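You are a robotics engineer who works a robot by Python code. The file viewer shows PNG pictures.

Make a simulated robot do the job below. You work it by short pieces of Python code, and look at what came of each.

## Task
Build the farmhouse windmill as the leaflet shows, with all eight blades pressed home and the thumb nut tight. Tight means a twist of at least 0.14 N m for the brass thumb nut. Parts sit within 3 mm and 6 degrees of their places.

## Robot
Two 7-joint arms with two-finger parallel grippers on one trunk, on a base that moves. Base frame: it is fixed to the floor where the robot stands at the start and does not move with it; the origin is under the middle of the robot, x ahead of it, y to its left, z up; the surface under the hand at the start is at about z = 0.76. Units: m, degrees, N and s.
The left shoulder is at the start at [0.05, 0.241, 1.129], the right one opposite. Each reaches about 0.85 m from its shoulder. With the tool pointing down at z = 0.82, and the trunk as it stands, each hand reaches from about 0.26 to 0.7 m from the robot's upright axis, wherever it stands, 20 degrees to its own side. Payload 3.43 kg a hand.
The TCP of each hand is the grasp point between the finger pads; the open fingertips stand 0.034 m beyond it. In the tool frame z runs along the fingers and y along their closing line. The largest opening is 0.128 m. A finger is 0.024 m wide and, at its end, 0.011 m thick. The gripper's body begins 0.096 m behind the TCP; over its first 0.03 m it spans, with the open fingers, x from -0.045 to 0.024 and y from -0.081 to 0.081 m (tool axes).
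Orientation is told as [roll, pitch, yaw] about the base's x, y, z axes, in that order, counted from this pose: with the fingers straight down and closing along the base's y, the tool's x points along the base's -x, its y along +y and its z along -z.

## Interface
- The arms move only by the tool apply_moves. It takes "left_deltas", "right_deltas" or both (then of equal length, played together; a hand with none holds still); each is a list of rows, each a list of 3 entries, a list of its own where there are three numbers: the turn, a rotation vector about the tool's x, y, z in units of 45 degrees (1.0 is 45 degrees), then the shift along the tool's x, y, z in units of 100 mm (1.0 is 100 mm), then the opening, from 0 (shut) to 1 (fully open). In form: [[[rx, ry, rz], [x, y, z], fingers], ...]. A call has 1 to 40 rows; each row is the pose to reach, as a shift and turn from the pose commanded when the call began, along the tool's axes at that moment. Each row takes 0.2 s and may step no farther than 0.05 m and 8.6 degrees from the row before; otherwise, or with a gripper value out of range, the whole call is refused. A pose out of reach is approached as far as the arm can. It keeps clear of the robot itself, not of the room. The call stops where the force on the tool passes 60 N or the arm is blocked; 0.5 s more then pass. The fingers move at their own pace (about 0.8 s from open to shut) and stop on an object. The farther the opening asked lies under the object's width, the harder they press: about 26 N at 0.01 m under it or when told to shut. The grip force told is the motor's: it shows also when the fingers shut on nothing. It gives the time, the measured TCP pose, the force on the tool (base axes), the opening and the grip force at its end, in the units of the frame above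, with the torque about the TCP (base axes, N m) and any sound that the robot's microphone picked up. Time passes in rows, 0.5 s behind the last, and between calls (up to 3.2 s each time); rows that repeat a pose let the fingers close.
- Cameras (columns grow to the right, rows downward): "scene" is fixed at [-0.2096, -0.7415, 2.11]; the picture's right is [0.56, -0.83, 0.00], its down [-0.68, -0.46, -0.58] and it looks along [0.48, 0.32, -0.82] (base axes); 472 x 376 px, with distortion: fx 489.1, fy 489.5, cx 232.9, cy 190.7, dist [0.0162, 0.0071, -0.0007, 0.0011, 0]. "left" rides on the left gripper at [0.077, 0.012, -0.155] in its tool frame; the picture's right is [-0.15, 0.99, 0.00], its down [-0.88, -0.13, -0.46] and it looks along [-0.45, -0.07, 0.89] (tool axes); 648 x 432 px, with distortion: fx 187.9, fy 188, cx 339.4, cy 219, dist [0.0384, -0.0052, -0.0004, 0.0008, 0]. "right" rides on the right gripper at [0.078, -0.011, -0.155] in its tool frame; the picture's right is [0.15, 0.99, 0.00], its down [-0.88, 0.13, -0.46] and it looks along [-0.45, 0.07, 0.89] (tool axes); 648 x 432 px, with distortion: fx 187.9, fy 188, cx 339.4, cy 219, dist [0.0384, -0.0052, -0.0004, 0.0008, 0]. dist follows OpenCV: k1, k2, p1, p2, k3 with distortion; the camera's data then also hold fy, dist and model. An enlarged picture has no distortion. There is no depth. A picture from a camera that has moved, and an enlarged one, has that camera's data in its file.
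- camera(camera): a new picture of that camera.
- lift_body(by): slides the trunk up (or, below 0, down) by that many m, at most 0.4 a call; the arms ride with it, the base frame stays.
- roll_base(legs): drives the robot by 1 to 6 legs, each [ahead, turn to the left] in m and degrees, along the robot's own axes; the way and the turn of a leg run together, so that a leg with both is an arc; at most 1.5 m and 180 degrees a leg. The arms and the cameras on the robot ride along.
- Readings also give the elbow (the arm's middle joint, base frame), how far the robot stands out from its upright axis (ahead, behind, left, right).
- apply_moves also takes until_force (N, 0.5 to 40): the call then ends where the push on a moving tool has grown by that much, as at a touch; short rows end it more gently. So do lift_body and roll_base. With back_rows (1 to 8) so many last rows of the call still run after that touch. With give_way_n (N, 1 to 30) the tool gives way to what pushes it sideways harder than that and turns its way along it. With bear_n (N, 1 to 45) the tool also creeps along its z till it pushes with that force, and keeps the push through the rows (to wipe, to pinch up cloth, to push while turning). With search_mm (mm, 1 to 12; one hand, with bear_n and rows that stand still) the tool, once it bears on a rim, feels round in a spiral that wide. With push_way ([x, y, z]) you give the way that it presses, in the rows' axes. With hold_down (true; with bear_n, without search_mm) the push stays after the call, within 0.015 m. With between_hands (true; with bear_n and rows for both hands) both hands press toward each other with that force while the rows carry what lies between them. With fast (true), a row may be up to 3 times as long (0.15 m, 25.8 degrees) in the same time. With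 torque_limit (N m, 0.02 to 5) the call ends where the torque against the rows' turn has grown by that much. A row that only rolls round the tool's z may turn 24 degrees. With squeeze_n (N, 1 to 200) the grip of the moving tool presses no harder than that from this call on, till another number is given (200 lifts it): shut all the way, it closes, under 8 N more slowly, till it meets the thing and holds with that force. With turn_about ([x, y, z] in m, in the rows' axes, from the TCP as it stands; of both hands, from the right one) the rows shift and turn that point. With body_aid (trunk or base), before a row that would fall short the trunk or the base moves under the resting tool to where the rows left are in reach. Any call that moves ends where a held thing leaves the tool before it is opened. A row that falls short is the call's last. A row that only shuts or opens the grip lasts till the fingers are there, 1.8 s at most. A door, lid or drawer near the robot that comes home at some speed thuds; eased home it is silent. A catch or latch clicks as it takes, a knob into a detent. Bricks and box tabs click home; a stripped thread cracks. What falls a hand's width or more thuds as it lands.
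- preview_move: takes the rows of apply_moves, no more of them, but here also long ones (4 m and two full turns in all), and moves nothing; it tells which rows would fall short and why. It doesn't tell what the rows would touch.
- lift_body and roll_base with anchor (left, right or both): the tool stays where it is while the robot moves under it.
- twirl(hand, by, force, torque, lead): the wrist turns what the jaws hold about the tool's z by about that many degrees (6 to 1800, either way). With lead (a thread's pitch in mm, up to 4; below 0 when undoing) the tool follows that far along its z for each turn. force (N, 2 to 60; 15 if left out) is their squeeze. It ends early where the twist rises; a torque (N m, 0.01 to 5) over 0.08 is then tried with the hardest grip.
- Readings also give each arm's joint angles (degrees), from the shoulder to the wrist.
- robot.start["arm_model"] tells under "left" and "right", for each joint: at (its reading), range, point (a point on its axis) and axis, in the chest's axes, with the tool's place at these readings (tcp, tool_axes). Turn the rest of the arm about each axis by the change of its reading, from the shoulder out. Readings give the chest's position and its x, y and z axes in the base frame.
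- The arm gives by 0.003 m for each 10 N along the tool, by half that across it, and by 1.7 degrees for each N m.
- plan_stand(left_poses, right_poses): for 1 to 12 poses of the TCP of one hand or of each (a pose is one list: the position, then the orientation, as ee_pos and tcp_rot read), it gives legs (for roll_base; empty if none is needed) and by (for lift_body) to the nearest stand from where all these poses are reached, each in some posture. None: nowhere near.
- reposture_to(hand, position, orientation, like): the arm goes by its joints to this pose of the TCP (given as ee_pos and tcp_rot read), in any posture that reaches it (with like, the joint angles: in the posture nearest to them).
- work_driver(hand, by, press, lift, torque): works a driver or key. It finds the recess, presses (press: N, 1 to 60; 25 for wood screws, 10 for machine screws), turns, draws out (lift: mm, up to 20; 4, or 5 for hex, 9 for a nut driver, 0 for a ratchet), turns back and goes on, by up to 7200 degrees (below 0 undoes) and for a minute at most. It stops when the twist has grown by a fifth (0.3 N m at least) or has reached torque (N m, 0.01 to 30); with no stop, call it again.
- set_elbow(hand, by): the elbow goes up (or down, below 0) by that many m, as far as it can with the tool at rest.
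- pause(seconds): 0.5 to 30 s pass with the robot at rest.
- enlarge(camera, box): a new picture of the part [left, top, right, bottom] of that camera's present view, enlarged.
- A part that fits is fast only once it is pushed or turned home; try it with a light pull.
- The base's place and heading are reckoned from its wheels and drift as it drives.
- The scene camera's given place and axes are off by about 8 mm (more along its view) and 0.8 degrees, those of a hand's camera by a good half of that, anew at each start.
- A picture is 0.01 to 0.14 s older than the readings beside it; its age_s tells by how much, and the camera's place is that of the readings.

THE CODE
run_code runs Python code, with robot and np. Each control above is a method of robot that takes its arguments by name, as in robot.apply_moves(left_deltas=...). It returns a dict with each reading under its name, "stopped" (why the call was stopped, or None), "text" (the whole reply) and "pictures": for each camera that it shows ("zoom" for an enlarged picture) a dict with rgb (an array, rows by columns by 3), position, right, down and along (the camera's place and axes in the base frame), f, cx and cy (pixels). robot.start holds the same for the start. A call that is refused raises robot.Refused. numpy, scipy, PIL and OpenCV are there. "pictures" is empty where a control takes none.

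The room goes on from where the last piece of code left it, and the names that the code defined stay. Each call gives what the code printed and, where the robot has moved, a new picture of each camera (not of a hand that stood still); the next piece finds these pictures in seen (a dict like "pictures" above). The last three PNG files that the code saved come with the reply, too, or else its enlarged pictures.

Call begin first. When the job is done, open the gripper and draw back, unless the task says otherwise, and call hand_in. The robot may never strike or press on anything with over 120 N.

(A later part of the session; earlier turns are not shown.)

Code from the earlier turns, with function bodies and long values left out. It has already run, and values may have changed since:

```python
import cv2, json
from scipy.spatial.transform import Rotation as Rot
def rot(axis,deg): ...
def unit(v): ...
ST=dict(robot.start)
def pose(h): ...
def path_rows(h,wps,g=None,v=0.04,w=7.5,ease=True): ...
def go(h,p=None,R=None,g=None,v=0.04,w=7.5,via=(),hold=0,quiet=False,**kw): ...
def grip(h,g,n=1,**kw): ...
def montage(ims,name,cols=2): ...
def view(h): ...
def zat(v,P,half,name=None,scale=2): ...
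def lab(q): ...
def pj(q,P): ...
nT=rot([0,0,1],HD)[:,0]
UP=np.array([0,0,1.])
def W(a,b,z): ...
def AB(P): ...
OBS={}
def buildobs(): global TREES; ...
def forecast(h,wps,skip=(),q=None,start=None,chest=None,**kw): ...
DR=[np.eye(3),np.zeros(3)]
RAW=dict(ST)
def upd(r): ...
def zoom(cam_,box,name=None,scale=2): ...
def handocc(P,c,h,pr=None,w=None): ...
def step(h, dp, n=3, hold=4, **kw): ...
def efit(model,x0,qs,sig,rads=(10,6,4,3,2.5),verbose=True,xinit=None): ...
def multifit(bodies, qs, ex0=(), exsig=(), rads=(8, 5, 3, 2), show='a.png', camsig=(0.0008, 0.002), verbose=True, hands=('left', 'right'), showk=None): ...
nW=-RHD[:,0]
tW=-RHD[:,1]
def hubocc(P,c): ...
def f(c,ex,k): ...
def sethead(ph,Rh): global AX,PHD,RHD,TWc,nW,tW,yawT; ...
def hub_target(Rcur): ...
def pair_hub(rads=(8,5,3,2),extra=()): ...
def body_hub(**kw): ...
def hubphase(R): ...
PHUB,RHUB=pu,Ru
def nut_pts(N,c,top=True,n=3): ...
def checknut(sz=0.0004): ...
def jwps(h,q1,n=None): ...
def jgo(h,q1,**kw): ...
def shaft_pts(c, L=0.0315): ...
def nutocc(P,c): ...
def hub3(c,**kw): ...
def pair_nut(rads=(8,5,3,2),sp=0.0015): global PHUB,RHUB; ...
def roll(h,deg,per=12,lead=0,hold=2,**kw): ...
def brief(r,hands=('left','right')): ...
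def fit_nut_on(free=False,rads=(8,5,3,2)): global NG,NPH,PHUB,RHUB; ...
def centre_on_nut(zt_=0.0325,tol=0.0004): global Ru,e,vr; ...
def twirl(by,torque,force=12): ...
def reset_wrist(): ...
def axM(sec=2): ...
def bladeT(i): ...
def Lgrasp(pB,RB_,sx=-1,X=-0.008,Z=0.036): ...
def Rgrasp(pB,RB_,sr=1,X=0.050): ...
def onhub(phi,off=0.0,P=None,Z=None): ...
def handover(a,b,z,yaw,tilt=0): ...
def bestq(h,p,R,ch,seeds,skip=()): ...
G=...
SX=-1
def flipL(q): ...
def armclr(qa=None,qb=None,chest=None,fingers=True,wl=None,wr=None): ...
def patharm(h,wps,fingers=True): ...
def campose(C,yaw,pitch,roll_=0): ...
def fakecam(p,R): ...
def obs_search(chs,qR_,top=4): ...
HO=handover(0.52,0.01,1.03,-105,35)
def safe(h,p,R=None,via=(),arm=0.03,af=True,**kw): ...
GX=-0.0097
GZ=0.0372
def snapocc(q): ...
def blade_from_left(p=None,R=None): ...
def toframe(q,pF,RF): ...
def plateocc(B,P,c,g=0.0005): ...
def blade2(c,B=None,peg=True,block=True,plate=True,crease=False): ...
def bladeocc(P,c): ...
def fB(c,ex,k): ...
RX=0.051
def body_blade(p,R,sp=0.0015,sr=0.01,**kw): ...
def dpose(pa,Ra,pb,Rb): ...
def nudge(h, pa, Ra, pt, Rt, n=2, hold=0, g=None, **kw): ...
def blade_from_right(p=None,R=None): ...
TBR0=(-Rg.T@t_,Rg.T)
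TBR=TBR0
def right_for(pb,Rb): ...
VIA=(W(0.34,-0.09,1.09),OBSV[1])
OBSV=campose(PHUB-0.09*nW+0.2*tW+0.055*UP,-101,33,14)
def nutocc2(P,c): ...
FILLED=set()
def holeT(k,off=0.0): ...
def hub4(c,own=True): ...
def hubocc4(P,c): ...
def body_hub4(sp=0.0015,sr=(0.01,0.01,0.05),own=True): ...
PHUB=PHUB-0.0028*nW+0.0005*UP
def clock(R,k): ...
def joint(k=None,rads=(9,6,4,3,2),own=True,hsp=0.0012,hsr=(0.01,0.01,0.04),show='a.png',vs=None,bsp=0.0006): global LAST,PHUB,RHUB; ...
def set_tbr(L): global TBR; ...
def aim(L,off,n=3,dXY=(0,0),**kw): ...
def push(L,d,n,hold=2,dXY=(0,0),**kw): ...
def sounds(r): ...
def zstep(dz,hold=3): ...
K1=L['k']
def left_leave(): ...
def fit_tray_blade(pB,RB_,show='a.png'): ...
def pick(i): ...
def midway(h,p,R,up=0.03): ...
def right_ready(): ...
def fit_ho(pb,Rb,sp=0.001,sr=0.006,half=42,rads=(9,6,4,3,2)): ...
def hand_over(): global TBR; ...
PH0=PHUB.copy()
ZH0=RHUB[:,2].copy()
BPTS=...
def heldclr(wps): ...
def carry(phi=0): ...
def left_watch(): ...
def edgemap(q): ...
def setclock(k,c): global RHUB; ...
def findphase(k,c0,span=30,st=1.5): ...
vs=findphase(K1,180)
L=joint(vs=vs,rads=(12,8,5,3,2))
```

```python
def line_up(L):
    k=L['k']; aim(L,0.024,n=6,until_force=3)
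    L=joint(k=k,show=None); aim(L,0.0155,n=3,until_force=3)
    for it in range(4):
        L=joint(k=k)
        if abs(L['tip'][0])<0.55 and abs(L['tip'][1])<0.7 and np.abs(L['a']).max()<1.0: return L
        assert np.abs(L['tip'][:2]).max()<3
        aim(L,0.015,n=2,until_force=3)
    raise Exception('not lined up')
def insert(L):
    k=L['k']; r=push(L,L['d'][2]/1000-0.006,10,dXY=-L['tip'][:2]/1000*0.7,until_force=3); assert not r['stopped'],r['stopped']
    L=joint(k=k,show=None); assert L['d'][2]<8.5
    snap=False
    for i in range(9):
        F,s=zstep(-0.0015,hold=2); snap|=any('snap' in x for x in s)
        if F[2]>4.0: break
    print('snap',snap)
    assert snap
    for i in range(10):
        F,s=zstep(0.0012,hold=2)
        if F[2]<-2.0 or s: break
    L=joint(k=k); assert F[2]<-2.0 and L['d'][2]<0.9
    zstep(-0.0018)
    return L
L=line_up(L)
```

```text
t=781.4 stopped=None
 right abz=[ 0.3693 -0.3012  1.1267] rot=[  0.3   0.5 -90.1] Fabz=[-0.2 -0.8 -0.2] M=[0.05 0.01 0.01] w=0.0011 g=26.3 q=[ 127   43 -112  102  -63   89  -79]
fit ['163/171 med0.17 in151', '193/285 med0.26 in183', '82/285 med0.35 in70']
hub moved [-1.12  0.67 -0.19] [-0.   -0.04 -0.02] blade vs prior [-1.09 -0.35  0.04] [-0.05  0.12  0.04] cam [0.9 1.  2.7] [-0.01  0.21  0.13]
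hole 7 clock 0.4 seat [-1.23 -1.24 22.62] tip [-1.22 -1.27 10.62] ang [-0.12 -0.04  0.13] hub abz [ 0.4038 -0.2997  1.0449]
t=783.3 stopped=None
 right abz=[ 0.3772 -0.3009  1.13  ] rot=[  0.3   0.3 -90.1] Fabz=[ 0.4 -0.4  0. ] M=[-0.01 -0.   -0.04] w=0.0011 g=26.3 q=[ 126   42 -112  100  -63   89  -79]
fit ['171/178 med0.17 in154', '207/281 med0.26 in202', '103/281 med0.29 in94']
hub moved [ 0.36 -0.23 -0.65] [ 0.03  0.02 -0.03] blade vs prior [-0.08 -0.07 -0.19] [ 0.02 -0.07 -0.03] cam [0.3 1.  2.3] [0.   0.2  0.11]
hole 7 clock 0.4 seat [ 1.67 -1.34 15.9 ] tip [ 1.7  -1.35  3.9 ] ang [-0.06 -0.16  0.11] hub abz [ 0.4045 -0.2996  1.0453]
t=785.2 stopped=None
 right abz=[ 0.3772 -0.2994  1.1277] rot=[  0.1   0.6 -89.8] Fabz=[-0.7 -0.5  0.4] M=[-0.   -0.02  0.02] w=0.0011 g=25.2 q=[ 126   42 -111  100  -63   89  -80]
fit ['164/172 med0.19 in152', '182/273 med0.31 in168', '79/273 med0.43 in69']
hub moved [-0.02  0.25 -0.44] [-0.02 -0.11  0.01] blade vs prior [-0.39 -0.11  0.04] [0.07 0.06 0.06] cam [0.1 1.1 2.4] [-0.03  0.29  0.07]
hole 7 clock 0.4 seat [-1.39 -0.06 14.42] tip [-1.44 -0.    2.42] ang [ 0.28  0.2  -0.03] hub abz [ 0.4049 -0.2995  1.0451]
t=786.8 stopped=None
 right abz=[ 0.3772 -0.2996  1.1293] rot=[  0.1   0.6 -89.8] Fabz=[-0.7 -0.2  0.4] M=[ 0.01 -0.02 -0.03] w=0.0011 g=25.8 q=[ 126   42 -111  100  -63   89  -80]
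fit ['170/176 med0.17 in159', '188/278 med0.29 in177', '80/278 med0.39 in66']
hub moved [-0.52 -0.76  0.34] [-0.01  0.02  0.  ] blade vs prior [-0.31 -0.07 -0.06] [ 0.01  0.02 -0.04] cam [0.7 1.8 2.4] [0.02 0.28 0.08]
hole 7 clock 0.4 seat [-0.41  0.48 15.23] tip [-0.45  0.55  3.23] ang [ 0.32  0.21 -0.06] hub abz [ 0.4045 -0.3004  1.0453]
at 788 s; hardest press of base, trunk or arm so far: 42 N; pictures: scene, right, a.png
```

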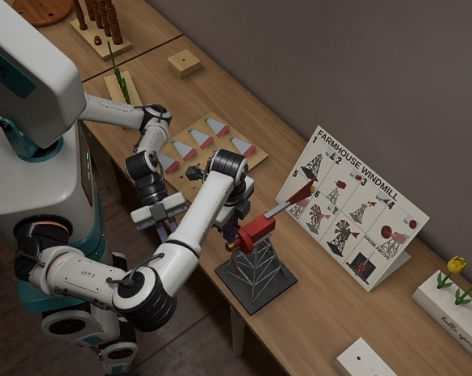

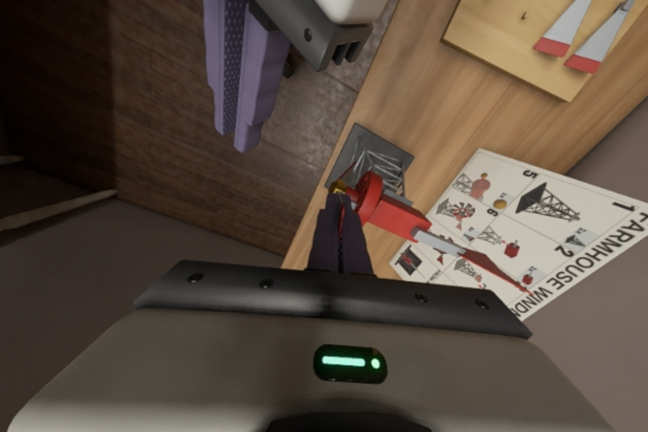

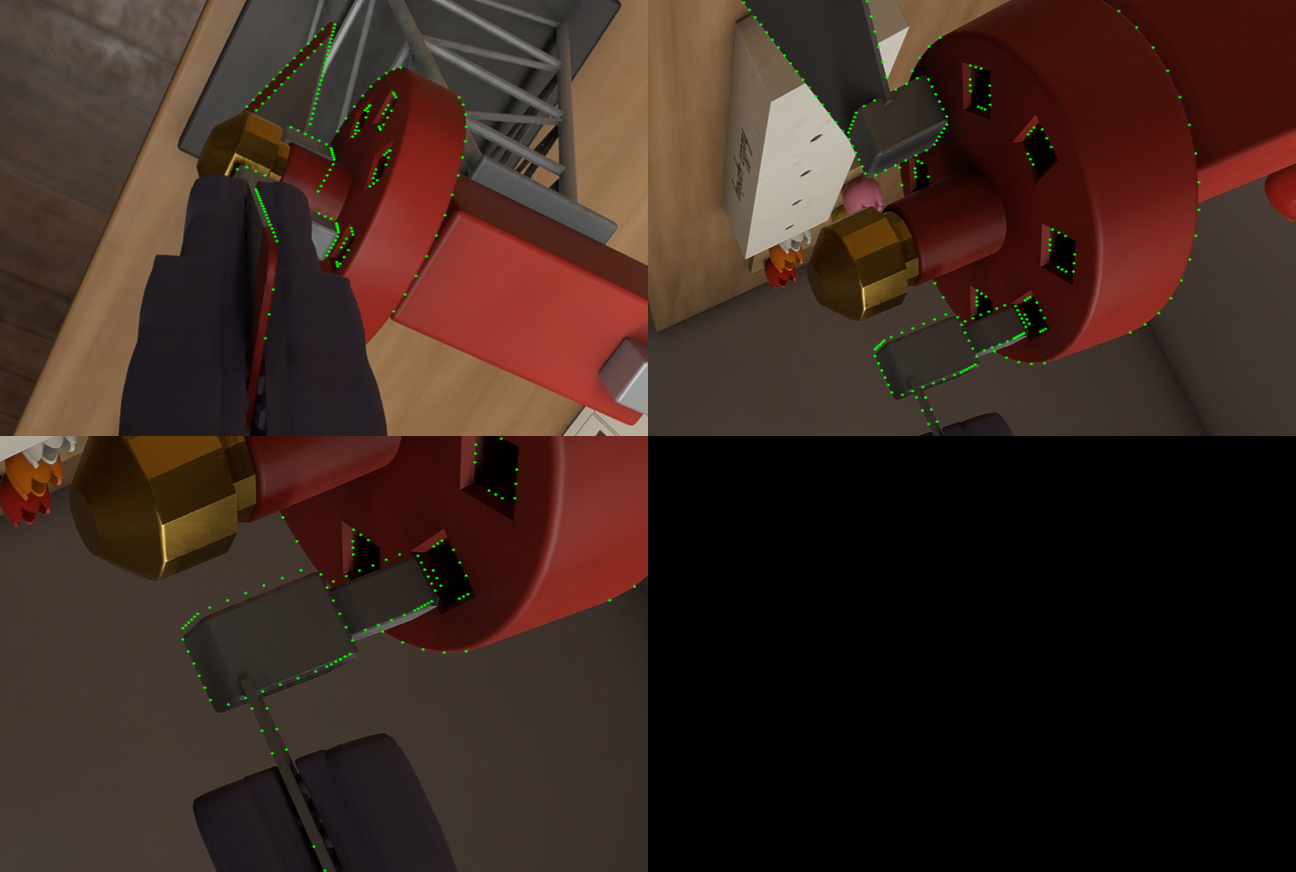

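```python
def ocoarse(q,P,T,span=0.0035,st=0.0003):
    # best shift across the sight line, by gradients across the model's edges
    L_=cv2.GaussianBlur(lab(q),(0,0),1.0); gx=cv2.Sobel(L_,cv2.CV_32F,1,0)/8; gy=cv2.Sobel(L_,cv2.CV_32F,0,1)/8
    d=unit(P.mean(0)-q['position']); e1=unit(np.cross(d,UP+0.01*nW)); e2=np.cross(d,e1)
    uv=pj(q,P); t=pj(q,P+T*1e-4)-uv; t/=np.linalg.norm(t,axis=1)[:,None]+1e-12; n=np.c_[-t[:,1],t[:,0]]
    H_,W_=L_.shape[:2]; ok=(uv[:,0]>15)&(uv[:,1]>15)&(uv[:,0]<W_-15)&(uv[:,1]<H_-15); P=P[ok]; uv=uv[ok]; n=n[ok]
    # even weights along the outline
    w=1/(1+(np.linalg.norm(uv[:,None]-uv[None],axis=2)<8).sum(1)*1.0); w/=w.sum()
    J1=(pj(q,P+e1*1e-4)-uv)/1e-4; J2=(pj(q,P+e2*1e-4)-uv)/1e-4; g=np.arange(-span,span+1e-9,st); A,B=[x.ravel() for x in np.meshgrid(g,g)]
    X=(uv[None]+A[:,None,None]*J1[None]+B[:,None,None]*J2[None]).astype(np.float32)
    a=cv2.remap(gx,X[...,0],X[...,1],cv2.INTER_LINEAR); b=cv2.remap(gy,X[...,0],X[...,1],cv2.INTER_LINEAR)
    s=np.linalg.norm((a*n[None,:,0,None]+b*n[None,:,1,None])*np.array([1,1.5,1.5]),axis=2); s=(np.minimum(s,1.6)*w).sum(1)
    i=s.argmax(); far=np.hypot(A-A[i],B-B[i])>0.0009
    return A[i]*e1+B[i]*e2,round(float(s[i]),2),round(float(s[far].max()),2)
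def joint(k=None,rads=(5,4,3,2),own=True,hsp=0.0012,hsr=(0.008,0.008,0.03),show='a.png',vs=None,bsp=0.0008,span=0.0036):
    global PHUB,RHUB,LAST
    v,vl=(view('right'),view('left')) if vs is None else vs
    pb,Rb=blade_from_right(v['pa'],v['Ra'])
    qs=[zat(v,(PHUB+pb)/2+0.003*nW,44),zat(vl,PHUB+0.004*UP,64),zat(vl,pb+Rb@[0.008,0,0.0],38)]
    def pts(q,p,R,f,occs):
        c=q['position']; P,T,U=f(R.T@(c-p)); P=P@R.T+p; T=T@R.T
        for po,Ro,oc in occs: U=U&~oc((P-po)@Ro,Ro.T@(c-po))
        U=U&~handocc(P,c,'right')&~handocc(P,c,'left'); return P[U],T[U]
    s0=ocoarse(qs[0],*pts(qs[0],PHUB,RHUB,lambda c:hub4(c,own),[(pb,Rb,bladeocc)]),span=0.003); PHUB=PHUB+s0[0]
    s1=ocoarse(qs[1],*pts(qs[1],PHUB,RHUB,lambda c:hub4(c,own),[(pb,Rb,bladeocc)]),span=0.0045)
    for q in qs[1:]: q['position']=q['position']-s1[0]
    s2=ocoarse(qs[2],*pts(qs[2],pb,Rb,lambda c:blade2(c),[(PHUB,RHUB,hubocc4)]),span=span)
    # the right camera keeps the blade where the hand holds it; the left one's say goes into the height only
    pb2=pb+Rb[:,0]*(Rb[:,0]@s2[0])
    rest=s2[0]-(pb2-pb)
    PH_=PHUB.copy()
    (H,Bd),_=multifit([body_hub4(hsp,hsr,own),body_blade(pb2+0.5*rest,Rb,sp=bsp,sr=np.array([0.004,0.004,0.006]))],qs,rads=rads,camsig=(0.0015,0.003),show=show)
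    x=multifit.x; LAST=dict(v=v,vl=vl,qs=qs,H=H,B=Bd,x=x.copy())
    print(' coarse',[(np.round(AB(s[0])*1000,1).tolist(),)+s[1:] for s in (s0,s1,s2)],'blade vs prior',*dpose(pb,Rb,*Bd))
    PHUB,RHUB=H
    if k is None: k=min([j for j in range(8) if j not in FILLED],key=lambda j:abs(clock(RHUB,j)))
    t,Rk=holeT(k); ph,Rh=PHUB+RHUB@t,RHUB@Rk
    d,a=dpose(ph,Rh,*Bd); tip=Rh.T@(Bd[0]+Bd[1]@[0,0,-0.012]-ph)*1000
    print('hole',k,'clock %.1f'%clock(RHUB,k),'seat',d,'tip',np.round(tip,2),'ang',a,'hub abz',np.round(AB(PHUB),4),'inhand',np.round(v['Ra'].T@(Bd[0]-v['pa'])*1000,1))
    LAST.update(k=k,hole=(ph,Rh),d=d,a=a,tip=tip)
    return LAST
print(TBR[0]*1000)
L=joint(k=7)
```

```text
[-4.5951 11.3583 54.8182]
fit ['167/173 med0.17 in154', '202/275 med0.27 in196', '98/275 med0.30 in97']
 coarse [([-0.2, 0.2, -0.1], 1.55, 1.53), ([1.4, -0.3, 1.9], 1.59, 1.42), ([-0.3, -0.1, 0.9], 1.6, 1.2)] blade vs prior [ 0.57  0.17 -0.01] [-0.   -0.06 -0.03]
hole 7 clock 0.3 seat [ 0.6   0.73 15.3 ] tip [0.57 0.8  3.3 ] ang [ 0.31  0.12 -0.08] hub abz [ 0.4046 -0.3005  1.0451] inhand [-4.4 11.4 54.2]
at 789 s; hardest press of base, trunk or arm so far: 42 N; pictures: scene, a.png
```

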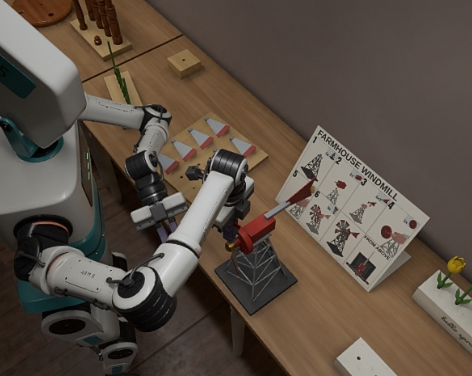

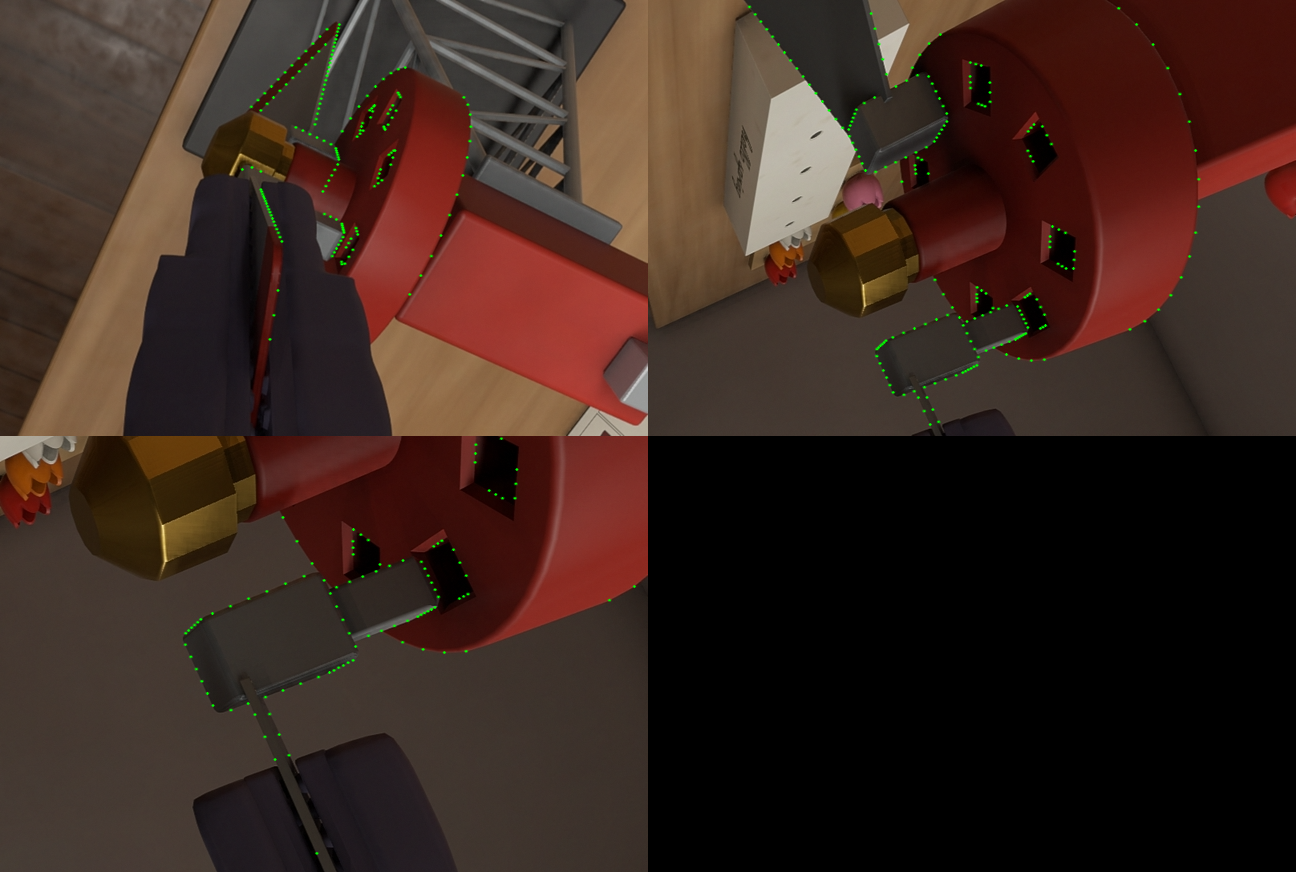

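```python
BIAS=np.array([0.15,0.4])
def line_up(L):
    k=L['k']; aim(L,0.024,n=6,dXY=BIAS/1000,until_force=3)
    L=joint(k=k,show=None); aim(L,0.0155,n=3,dXY=BIAS/1000,until_force=3)
    for it in range(4):
        L=joint(k=k); e=L['tip'][:2]-BIAS
        if abs(e[0])<0.7 and abs(e[1])<0.8 and np.abs(L['a']).max()<1.0: return L
        assert np.abs(e).max()<3
        aim(L,0.015,n=2,dXY=BIAS/1000,until_force=3)
    raise Exception('not lined up')
def insert(L):
    k=L['k']; set_tbr(L); r=push(L,L['d'][2]/1000-0.006,10,dXY=-(L['tip'][:2]-BIAS)/1000*0.8,until_force=3); assert not r['stopped'],r['stopped']
    L=joint(k=k); assert L['d'][2]<8.5
    return finish(L)
def finish(L):
    k=L['k']; snap=False
    for i in range(9):
        F,s=zstep(-0.0015,hold=2); snap|=any('snap' in x for x in s)
        if F[2]>4.0: break
    print('snap',snap)
    assert snap
    for i in range(10):
        F,s=zstep(0.0012,hold=2)
        if F[2]<-2.0 or s: break
    L=joint(k=k); assert F[2]<-2.0 and L['d'][2]<0.9
    zstep(-0.0018)
    return L
L=insert(L)
```

```text
t=791.5 stopped=None
 right abz=[ 0.386  -0.2992  1.1286] rot=[  0.1   0.6 -89.8] Fabz=[ 0.5  0.6 -1. ] M=[-0.03  0.01  0.  ] w=0.0011 g=26.4 q=[ 126   40 -112   98  -63   88  -80]
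   F in hole axes [-0.   0.5  0.4]
fit ['152/166 med0.19 in138', '176/251 med0.20 in169', '80/251 med0.28 in73']
 coarse [([1.3, 2.5, -0.3], 1.55, 1.53), ([0.5, -1.0, 2.5], 1.6, 1.4), ([0.6, 0.2, 0.3], 1.6, 1.25)] blade vs prior [-0.03  0.07  0.15] [-0.33  0.05 -0.19]
hole 7 clock 0.5 seat [0.41 0.37 7.71] tip [ 0.37  0.47 -4.29] ang [ 0.48  0.16 -0.15] hub abz [ 0.4055 -0.2987  1.0446] inhand [-4.3 11.3 54.3]
  dz -1.5 F [-1.5 -0.1  0.9] [ 0.3877 -0.2996  1.1294] [] 
  dz -1.5 F [-0.7 -0.1  0.2] [ 0.3894 -0.2994  1.1274] [] 
  dz -1.5 F [-0.5  0.5  0.6] [ 0.3909 -0.2997  1.1282] [] 
  dz -1.5 F [-0.4  0.1  0.1] [ 0.3921 -0.2997  1.1284] [] 
  dz -1.5 F [-0.2 -0.4  0.1] [ 0.3943 -0.2996  1.1273] ['heard: snap'] 
  dz -1.5 F [-1.4 -0.4  1.3] [ 0.394  -0.2998  1.1294] [] 
  dz -1.5 F [-1.9  0.6  3.7] [ 0.3945 -0.3001  1.1297] [] 
  dz -1.5 F [-0.1  0.8  6.1] [ 0.3959 -0.2986  1.1287] [] 
snap True
  dz 1.2 F [-0.3  0.3  5.2] [ 0.3956 -0.2987  1.1286] [] 
  dz 1.2 F [-1.8 -0.2  3.3] [ 0.3955 -0.2986  1.1286] [] 
  dz 1.2 F [-2.  -0.   2.3] [ 0.3955 -0.298   1.129 ] [] 
  dz 1.2 F [-1.6 -0.3 -0.1] [ 0.3942 -0.2991  1.1289] [] 
  dz 1.2 F [-0.8  0.1 -0.1] [ 0.3927 -0.2997  1.1272] [] 
  dz 1.2 F [-2.  -0.3 -1.1] [ 0.3909 -0.2999  1.1288] [] 
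  dz 1.2 F [-1.5  0.2 -2.5] [ 0.3905 -0.3003  1.1288] [] 
fit ['142/161 med0.15 in134', '172/242 med0.26 in170', '74/242 med0.27 in69']
 coarse [([-1.7, -1.7, 0.0], 1.51, 1.41), ([1.3, -0.7, 2.5], 1.6, 1.49), ([0.3, 0.1, -0.6], 1.6, 1.29)] blade vs prior [-0.56 -0.02 -0.09] [-0.33 -0.02 -0.32]
hole 7 clock -0.4 seat [0.1  0.15 0.35] tip [  0.09   0.11 -11.65] ang [-0.2   0.01 -1.23] hub abz [ 0.4037 -0.2998  1.0451] inhand [-4.5 11.5 54.8]
  dz -1.8 F [-0.3 -0.5 -2.2] [ 0.3906 -0.2999  1.1286] []
at 808 s; hardest press of base, trunk or arm so far: 42 N; pictures: scene, right, a.png
```

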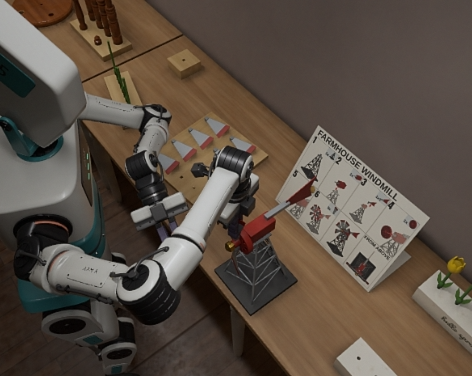

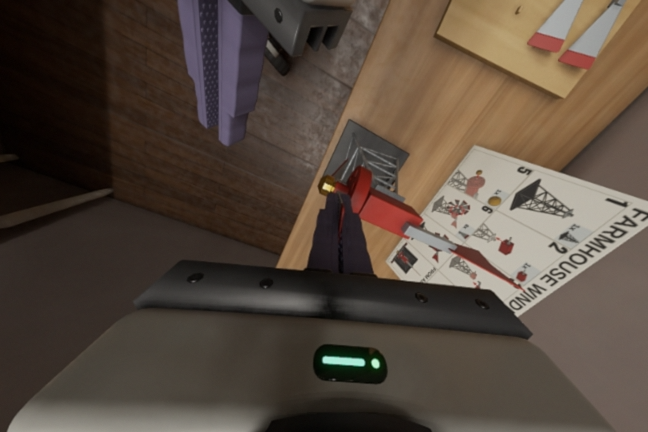

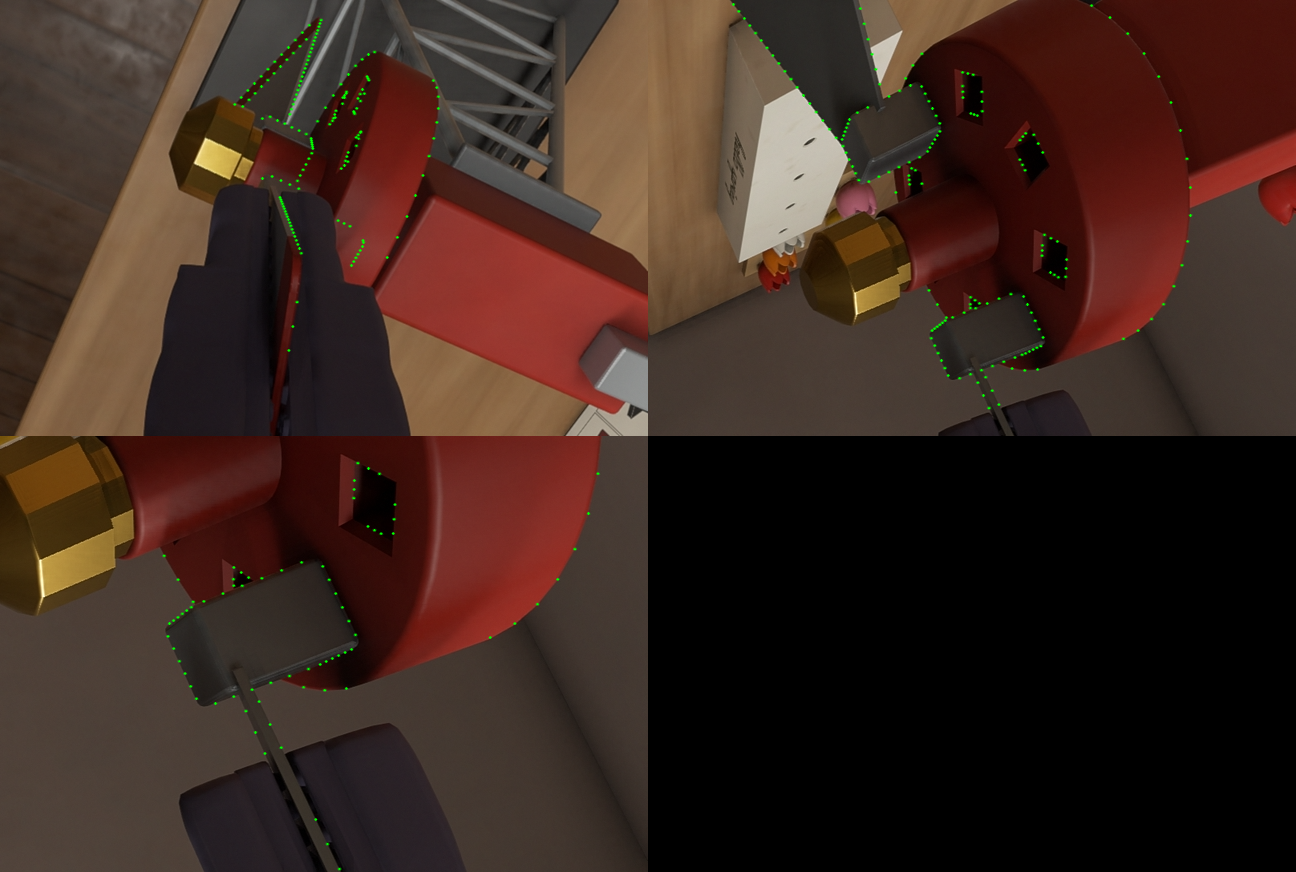

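```python
K2=L['k']; FILLED.add(K2)
def relax():
    for i in range(4):
        upd(robot.pause(seconds=0.6)); Rh=LAST['hole'][1]; F=Rh.T@DR[0]@np.array(RAW['right_mean force']); print('  F',np.round(F,1))
        if np.abs(F[[0,2]]).max()<1.0: break
        d=np.clip(F*[1,0,1]*0.0005,-0.0015,0.0015); step('right',Rh@d,n=2,hold=0)
def turn_wps(deg,zin=0.0515):
    p,R=pose('right'); t=TBR0[0].copy(); t[2]=zin; pb=p+R@t; Rb=R@TBR0[1]; c=pb-0.029*Rb[:,0]; Z=RHUB[:,2]
    n=int(np.ceil(abs(deg)/3)); return [(c+rot(Z,-deg*i/n)@(p-c),rot(Z,-deg*i/n)@R) for i in range(1,n+1)]
relax()
w=turn_wps(45.4); pe,Re=w[-1]; w2=w+[(pe-0.092*Re[:,2],Re)]
print(forecast('right',w2,skip=('rotor','hub','shaft'),w=0.002),patharm('right',w2))
print(robot.preview_move(right_deltas=path_rows('right',w2,None,0.05,8))['text'])
```

```text
F [-1.3 -0.3 -2.8]
t=809.3 stopped=None
 right abz=[ 0.393  -0.2985  1.1293] rot=[  0.2   0.6 -89.8] Fabz=[-0.3 -0.6 -0.5] M=[-0.03  0.04 -0.02] w=0.0012 g=26.3 q=[ 125   39 -112   96  -63   89  -81]
  F [-0.6 -0.2  0.4]
((0.031, 'head', 45), np.float64(2.211024062423856e-12), array([ 106.5723,   41.5732, -103.896 ,   40.7576,  -34.9331,  114.1445, -121.5425])) (0.084, 0.158)
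every row is in reach
at 810 s; hardest press of base, trunk or arm so far: 42 N; pictures: scene
```

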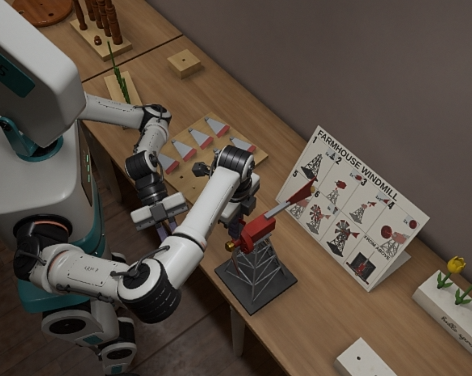

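```python
def turn_rotor(k,target):
    global RHUB
    tot=target-clock(RHUB,k); m=int(np.ceil(abs(tot)/16))
    for j in range(m):
        w=turn_wps(tot/m); r=go('right',*w[-1],via=w[:-1],hold=2,until_force=7,quiet=True)
        RHUB=RHUB@rot([0,0,1],-tot/m); t,Rk=holeT(k); LAST['hole']=(PHUB+RHUB@t,RHUB@Rk)
        F=LAST['hole'][1].T@DR[0]@np.array(r.get('right_mean force',r['right_force'])); print('turned',np.round(F,1),np.round(ST['right_joint angles']),r['stopped'],sounds(r))
        assert not r['stopped']
        if np.abs(F[[0,2]]).max()>1.5: step('right',LAST['hole'][1]@np.clip(F*[1,0,1]*0.0005,-0.0015,0.0015),n=2,hold=0)
turn_rotor(K2,45)
grip('right',0.11,2)
p0,R0_=pose('right'); p1=p0+R0_@[0,0,-0.02]; p2=p1+R0_@[0.06,0,0]
go('right',p2,R0_,via=[(p1,R0_)],v=0.015)
vs=findphase(K2,45,span=15)
montage([np.asarray(zat(vs[0],PHUB,80)['rgb']),np.asarray(zat(vs[1],PHUB,110)['rgb'])],'a.png',cols=2)
```

```text
turned [-0.5 -0.2 -0.2] [ 119.   46. -108.   89.  -56.   89.  -92.] None []
turned [0.7 0.9 0.4] [ 111.   50. -105.   79.  -46.   91. -103.] None []
turned [1.2 0.4 0.2] [ 103.   50. -104.   67.  -35.   96. -114.] None []
t=816.3 stopped=None
 right abz=[ 0.3934 -0.3553  1.1031] rot=[ 17.9  42.9 -82.8] Fabz=[-0.2 -0.3 -0.7] M=[ 0.02  0.01 -0.04] w=0.0142 g=0.1 q=[ 103   50 -104   67  -35   96 -114]
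t=818.0 stopped=None
 right abz=[ 0.3731 -0.3304  1.1609] rot=[ 17.9  42.8 -82.9] Fabz=[ 0.7  0.3 -0.8] M=[-0.    0.01  0.01] w=0.0142 g=0.0 q=[ 110   53 -103   76  -33   96 -106]
phase of 7 40.5 score 46.2 median 39.3
at 819 s; hardest press of base, trunk or arm so far: 42 N; pictures: scene, right, a.png
```

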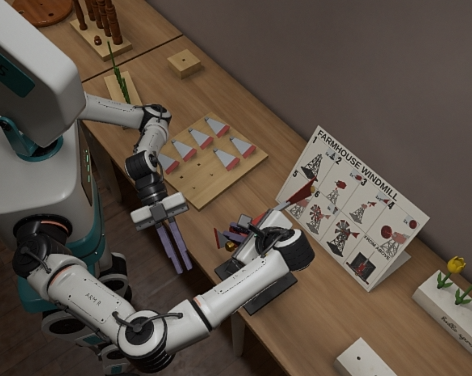

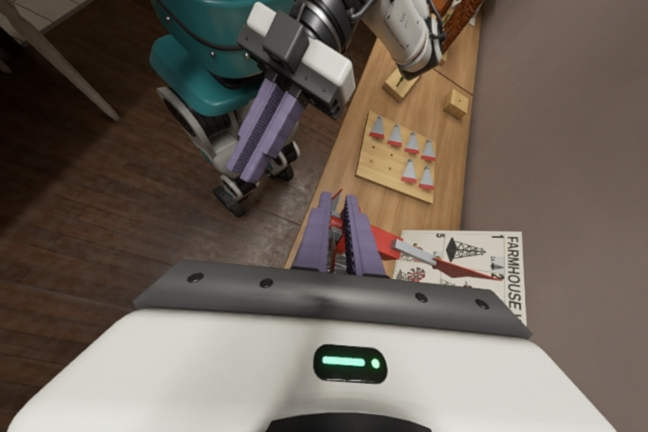

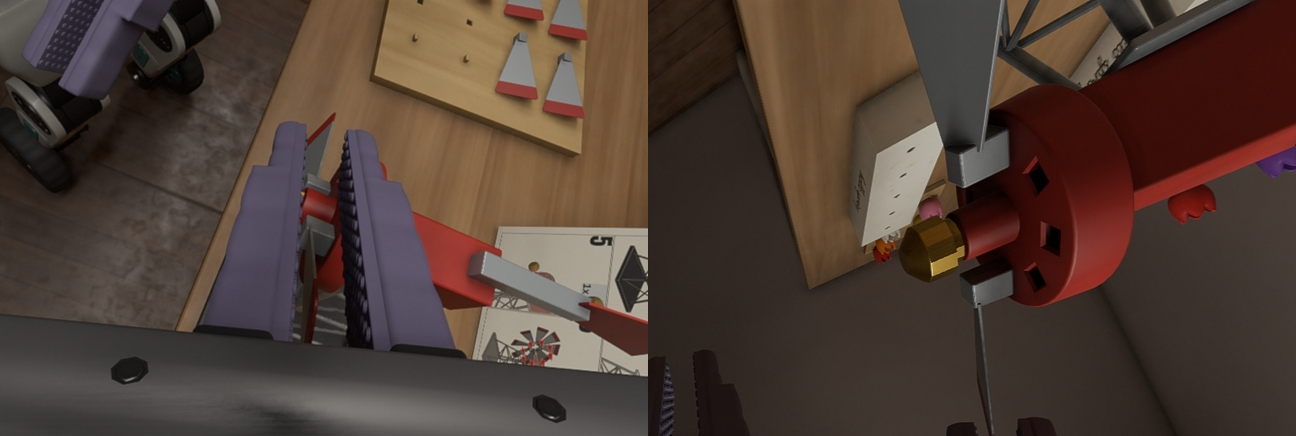

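```python
RPARK=(W(0.335,-0.29,1.205),Rgrasp(*onhub(0,0,PH0,ZH0),1)[1])
def right_park():
    p0,R0_=pose('right'); p1=p0.copy(); p1+=nT*(0.338-AB(p0)[0])+0.01*UP
    safe('right',p1,R0_,skip=('rotor',),minclr=0.012,quiet=True,arm=0.02)
    safe('right',*RPARK,minclr=0.012,arm=0.02)
right_park()
left_leave(); pick(6)
```

```text
t=821.4 stopped=None
 right abz=[ 0.3361 -0.2908  1.2041] rot=[  0.4  -0.1 -90. ] Fabz=[ 0.7  0.1 -0.3] M=[-0.02  0.01  0.05] w=0.0142 g=0.0 q=[ 134   45 -105  102  -57   99  -76]
  forecast (0.02, 'rotor', 45) now (0.024, 'rotor', 45)
fit ['94/94 med0.27 in80', '56/94 med0.55 in41']
blade vs map [-0.36  1.   -0.5 ] [ 0.04  0.05 -0.25]
fit ['80/80 med0.34 in68', '50/80 med0.57 in37']
tool off [ 0.39  1.46 -4.07] [ 0.09  0.25 -0.36]
fit ['73/73 med0.37 in60', '45/73 med0.56 in33']
tool off [-0.32 -1.26  0.64] [-0.23 -0.13  0.07]
fit ['73/73 med0.33 in60', '43/73 med0.53 in33']
tool off [-1.36  1.12 -0.19] [0.19 0.23 0.14]
t=834.6 stopped=None
 left abz=[0.6621 0.1657 0.8157] rot=[   0.4   -0.2 -102.3] Fabz=[0.2 0.5 0.5] M=[ 0.02 -0.   -0.01] w=0.0117 g=25.9 q=[ 54  48 -65  79  67 -82 -32]
t=836.3 stopped=None
 left abz=[0.6628 0.164  0.8361] rot=[   0.4   -0.1 -102.3] Fabz=[-0.3  0.   0.3] M=[-0.01  0.02 -0.03] w=0.0117 g=25.8 q=[ 55  49 -64  81  68 -85 -32]
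at 838 s; hardest press of base, trunk or arm so far: 42 N; pictures: scene, right, left, a.png
```

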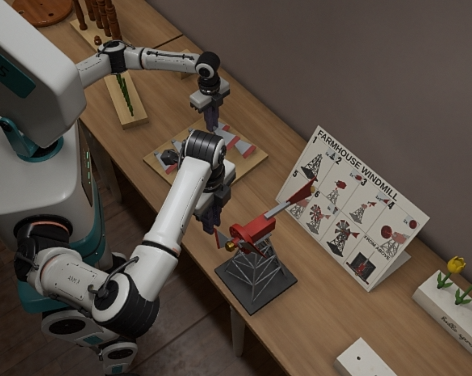

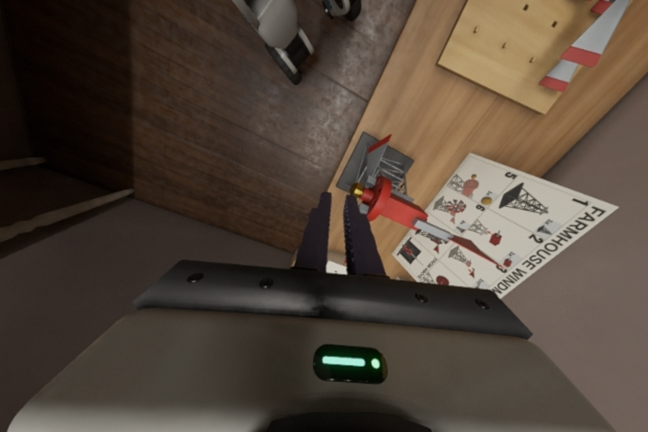

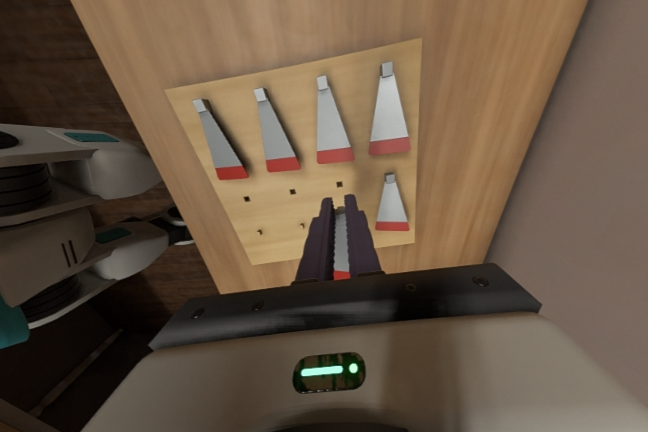

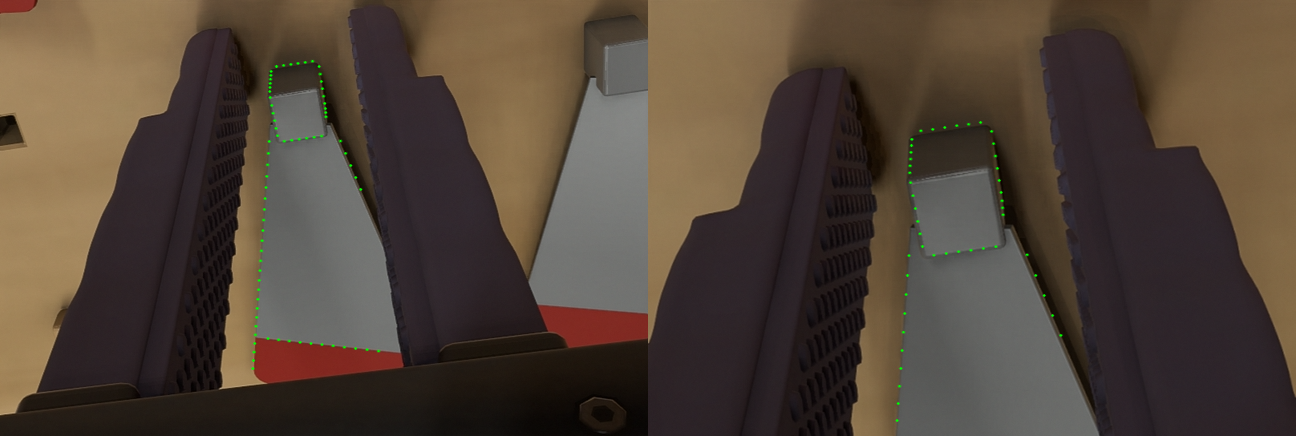

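```python
def right_ready():
    p,R=Rgrasp(*HO,1,X=0.19); m=midway('right',p,R,0.0)
    via=[(W(0.345,-0.17,1.205),RPARK[1]@Rot.from_rotvec(Rot.from_matrix(RPARK[1].T@R).as_rotvec()*0.3).as_matrix())]
    safe('right',p,R,via=via,g=0.2,minclr=0.012)
right_ready(); hand_over()
TBR=(TBR[0]+[-0.0008,0,0.0026],TBR[1])
carry(); left_watch()
vs=findphase(K2,43,span=20)
L=joint(vs=vs)
```

```text
t=841.3 stopped=None
 right abz=[ 0.4954 -0.0865  1.1923] rot=[-33.6  10.3 162.2] Fabz=[ 0.   0.  -0.2] M=[0.04 0.01 0.05] w=0.0252 g=0.0 q=[ 128   18 -117   82  -24   62   17]
  forecast (0.023, 'rotor', 45) now (0.094, 'rotor', 24)
fit ['105/108 med0.17 in101']
blade vs left hand [ 0.21 -0.27 -0.21] [-0.01  0.7   0.57]
fit ['74/83 med0.19 in72']
right tool off [-0.77  0.43 -4.07] [-0.2  -0.12 -0.14]
fit ['73/85 med0.23 in71']
right tool off [ 0.48  0.31 -0.79] [-0.2  -0.15 -0.16]
t=849.2 stopped=None
 right abz=[ 0.5156 -0.0127  1.08  ] rot=[-34.1   9.7 162.8] Fabz=[0.2 1.  1.7] M=[ 0.05 -0.03  0.02] w=0.0010 g=26.1 q=[ 117    8 -119   83  -29   47   19]
t=850.2 stopped=None
 left abz=[0.5294 0.0432 1.0429] rot=[   0.   -55.2 -122.3] Fabz=[-0.3 -0.5 -0.4] M=[ 0.02 -0.04 -0.03] w=0.0317 g=0.1 q=[ 40  66 -38 111 115 -62 -52]
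TBR [-4.0843 11.4127 51.8412]
held (0.016, 'rotor') ((0.024, 'rotor', 39), np.float64(5.041712966896759e-16), array([ 130.3535,   47.9772, -109.96  ,  108.4658,  -62.0805,   92.1216,  -75.9429])) (0.063, 0.095)
t=856.0 stopped=None
 right abz=[ 0.3373 -0.297   1.1455] rot=[  0.5   0.2 -90. ] Fabz=[-0.1  0.2 -0.2] M=[-0.   -0.02 -0.01] w=0.0010 g=26.0 q=[ 131   47 -111  108  -62   91  -76]
  forecast (0.025, 'rotor', 39) now (0.022, 'rotor', 39)
t=858.9 stopped=None
 left abz=[ 0.2542 -0.2593  1.0801] rot=[  20.1  -54.6 -142.6] Fabz=[ 0.5  0.3 -0.2] M=[-0.04 -0.02 -0.04] w=0.0129 g=0.2 q=[ 59   3 -70 119  42 -68  14]
  forecast (0.038, 'rotor', 24) now (0.04, 'rotor', 24)
phase of 7 41.0 score 45.6 median 36.3
fit ['177/225 med0.27 in160', '150/342 med0.34 in130', '113/342 med0.29 in107']
 coarse [([2.7, 0.5, 0.9], 1.56, 1.52), ([-0.8, -0.4, 0.0], 1.46, 1.31), ([0.6, 0.1, 1.5], 1.59, 1.26)] blade vs prior [1.64 0.57 0.18] [ 0.12  0.14 -0.3 ]
hole 0 clock -1.9 seat [17.38  0.85 56.66] tip [17.51  0.88 44.66] ang [ 0.16 -0.65 -2.46] hub abz [ 0.4053 -0.2991  1.0463] inhand [-4.3 11.4 52.8]
at 860 s; hardest press of base, trunk or arm so far: 42 N; pictures: scene, right, left, a.png
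```

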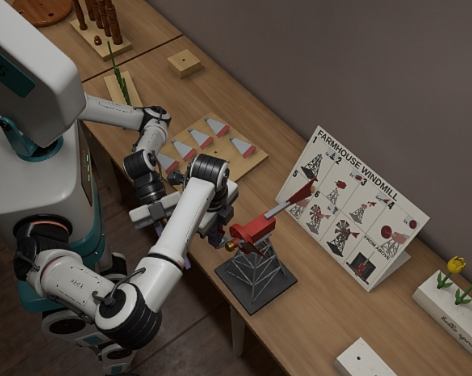

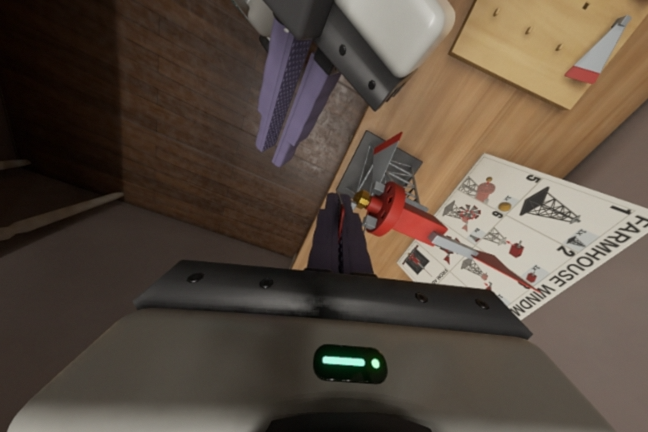

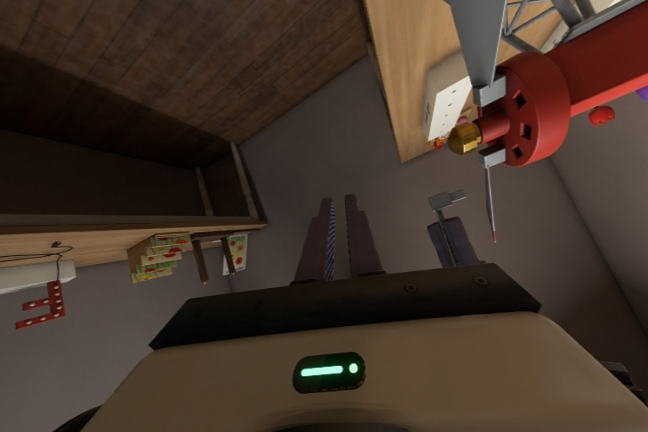

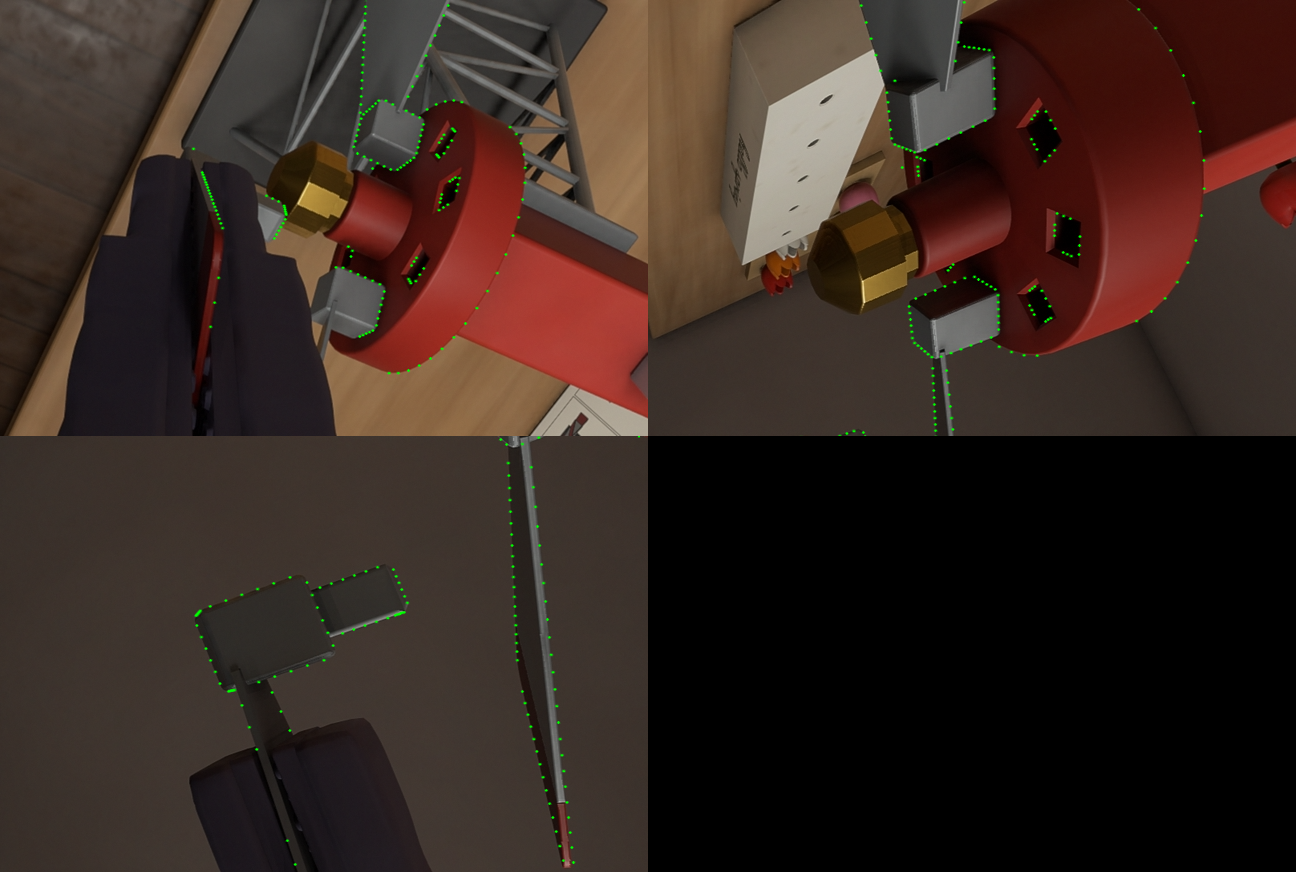

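```python
L=joint(k=L['k'],show=None)
L=line_up(L)
```

```text
fit ['174/220 med0.28 in155', '147/340 med0.45 in106', '127/340 med0.26 in121']
 coarse [([-0.3, 0.1, -0.1], 1.59, 1.57), ([-0.3, -0.1, 0.0], 1.56, 1.46), ([0.0, -0.0, 1.5], 1.6, 1.22)] blade vs prior [1.98 0.72 0.31] [ 0.09  0.18 -0.31]
hole 0 clock -2.0 seat [17.64  1.01 56.61] tip [17.74  1.02 44.61] ang [ 0.06 -0.47 -2.52] hub abz [ 0.4053 -0.2991  1.0466] inhand [-4.1 11.3 52.5]
t=863.0 stopped=None
 right abz=[ 0.37   -0.2962  1.1296] rot=[ -0.5  -2.3 -90.1] Fabz=[ 0.2 -0.1  0.3] M=[0.02 0.01 0.02] w=0.0010 g=25.7 q=[ 127   42 -112  103  -65   89  -76]
fit ['148/210 med0.23 in135', '186/281 med0.28 in165', '110/281 med0.36 in93']
 coarse [([-0.2, 0.8, -0.2], 1.56, 1.51), ([-0.3, -0.1, 0.0], 1.56, 1.38), ([-0.3, -0.1, 0.0], 1.6, 1.22)] blade vs prior [-0.55 -0.23 -0.02] [-0.12  0.02 -0.  ]
hole 0 clock -1.9 seat [ 1.26 -0.41 23.85] tip [ 1.33 -0.4  11.85] ang [ 0.04 -0.33  0.27] hub abz [ 0.4056 -0.2986  1.0457] inhand [-4.3 11.3 53. ]
t=864.9 stopped=None
 right abz=[ 0.3777 -0.2963  1.128 ] rot=[ -0.8  -1.8 -90.2] Fabz=[-0.7 -0.3  0. ] M=[0.02 0.01 0.  ] w=0.0010 g=25.6 q=[ 126   40 -112  101  -65   89  -77]
fit ['146/207 med0.23 in129', '181/274 med0.25 in163', '105/274 med0.38 in90']
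 coarse [([0.1, -0.8, 0.2], 1.58, 1.53), ([-0.3, -0.1, 0.0], 1.56, 1.48), ([0.3, 0.1, -0.3], 1.6, 1.34)] blade vs prior [-0.57 -0.2  -0.23] [-0.04 -0.09 -0.05]
hole 0 clock -1.8 seat [ 0.23 -0.19 16.64] tip [ 0.25 -0.21  4.64] ang [-0.05 -0.08 -0.07] hub abz [ 0.4055 -0.2991  1.0458] inhand [-4.6 11.4 53.6]
at 866 s; hardest press of base, trunk or arm so far: 42 N; pictures: scene, right, a.png
```

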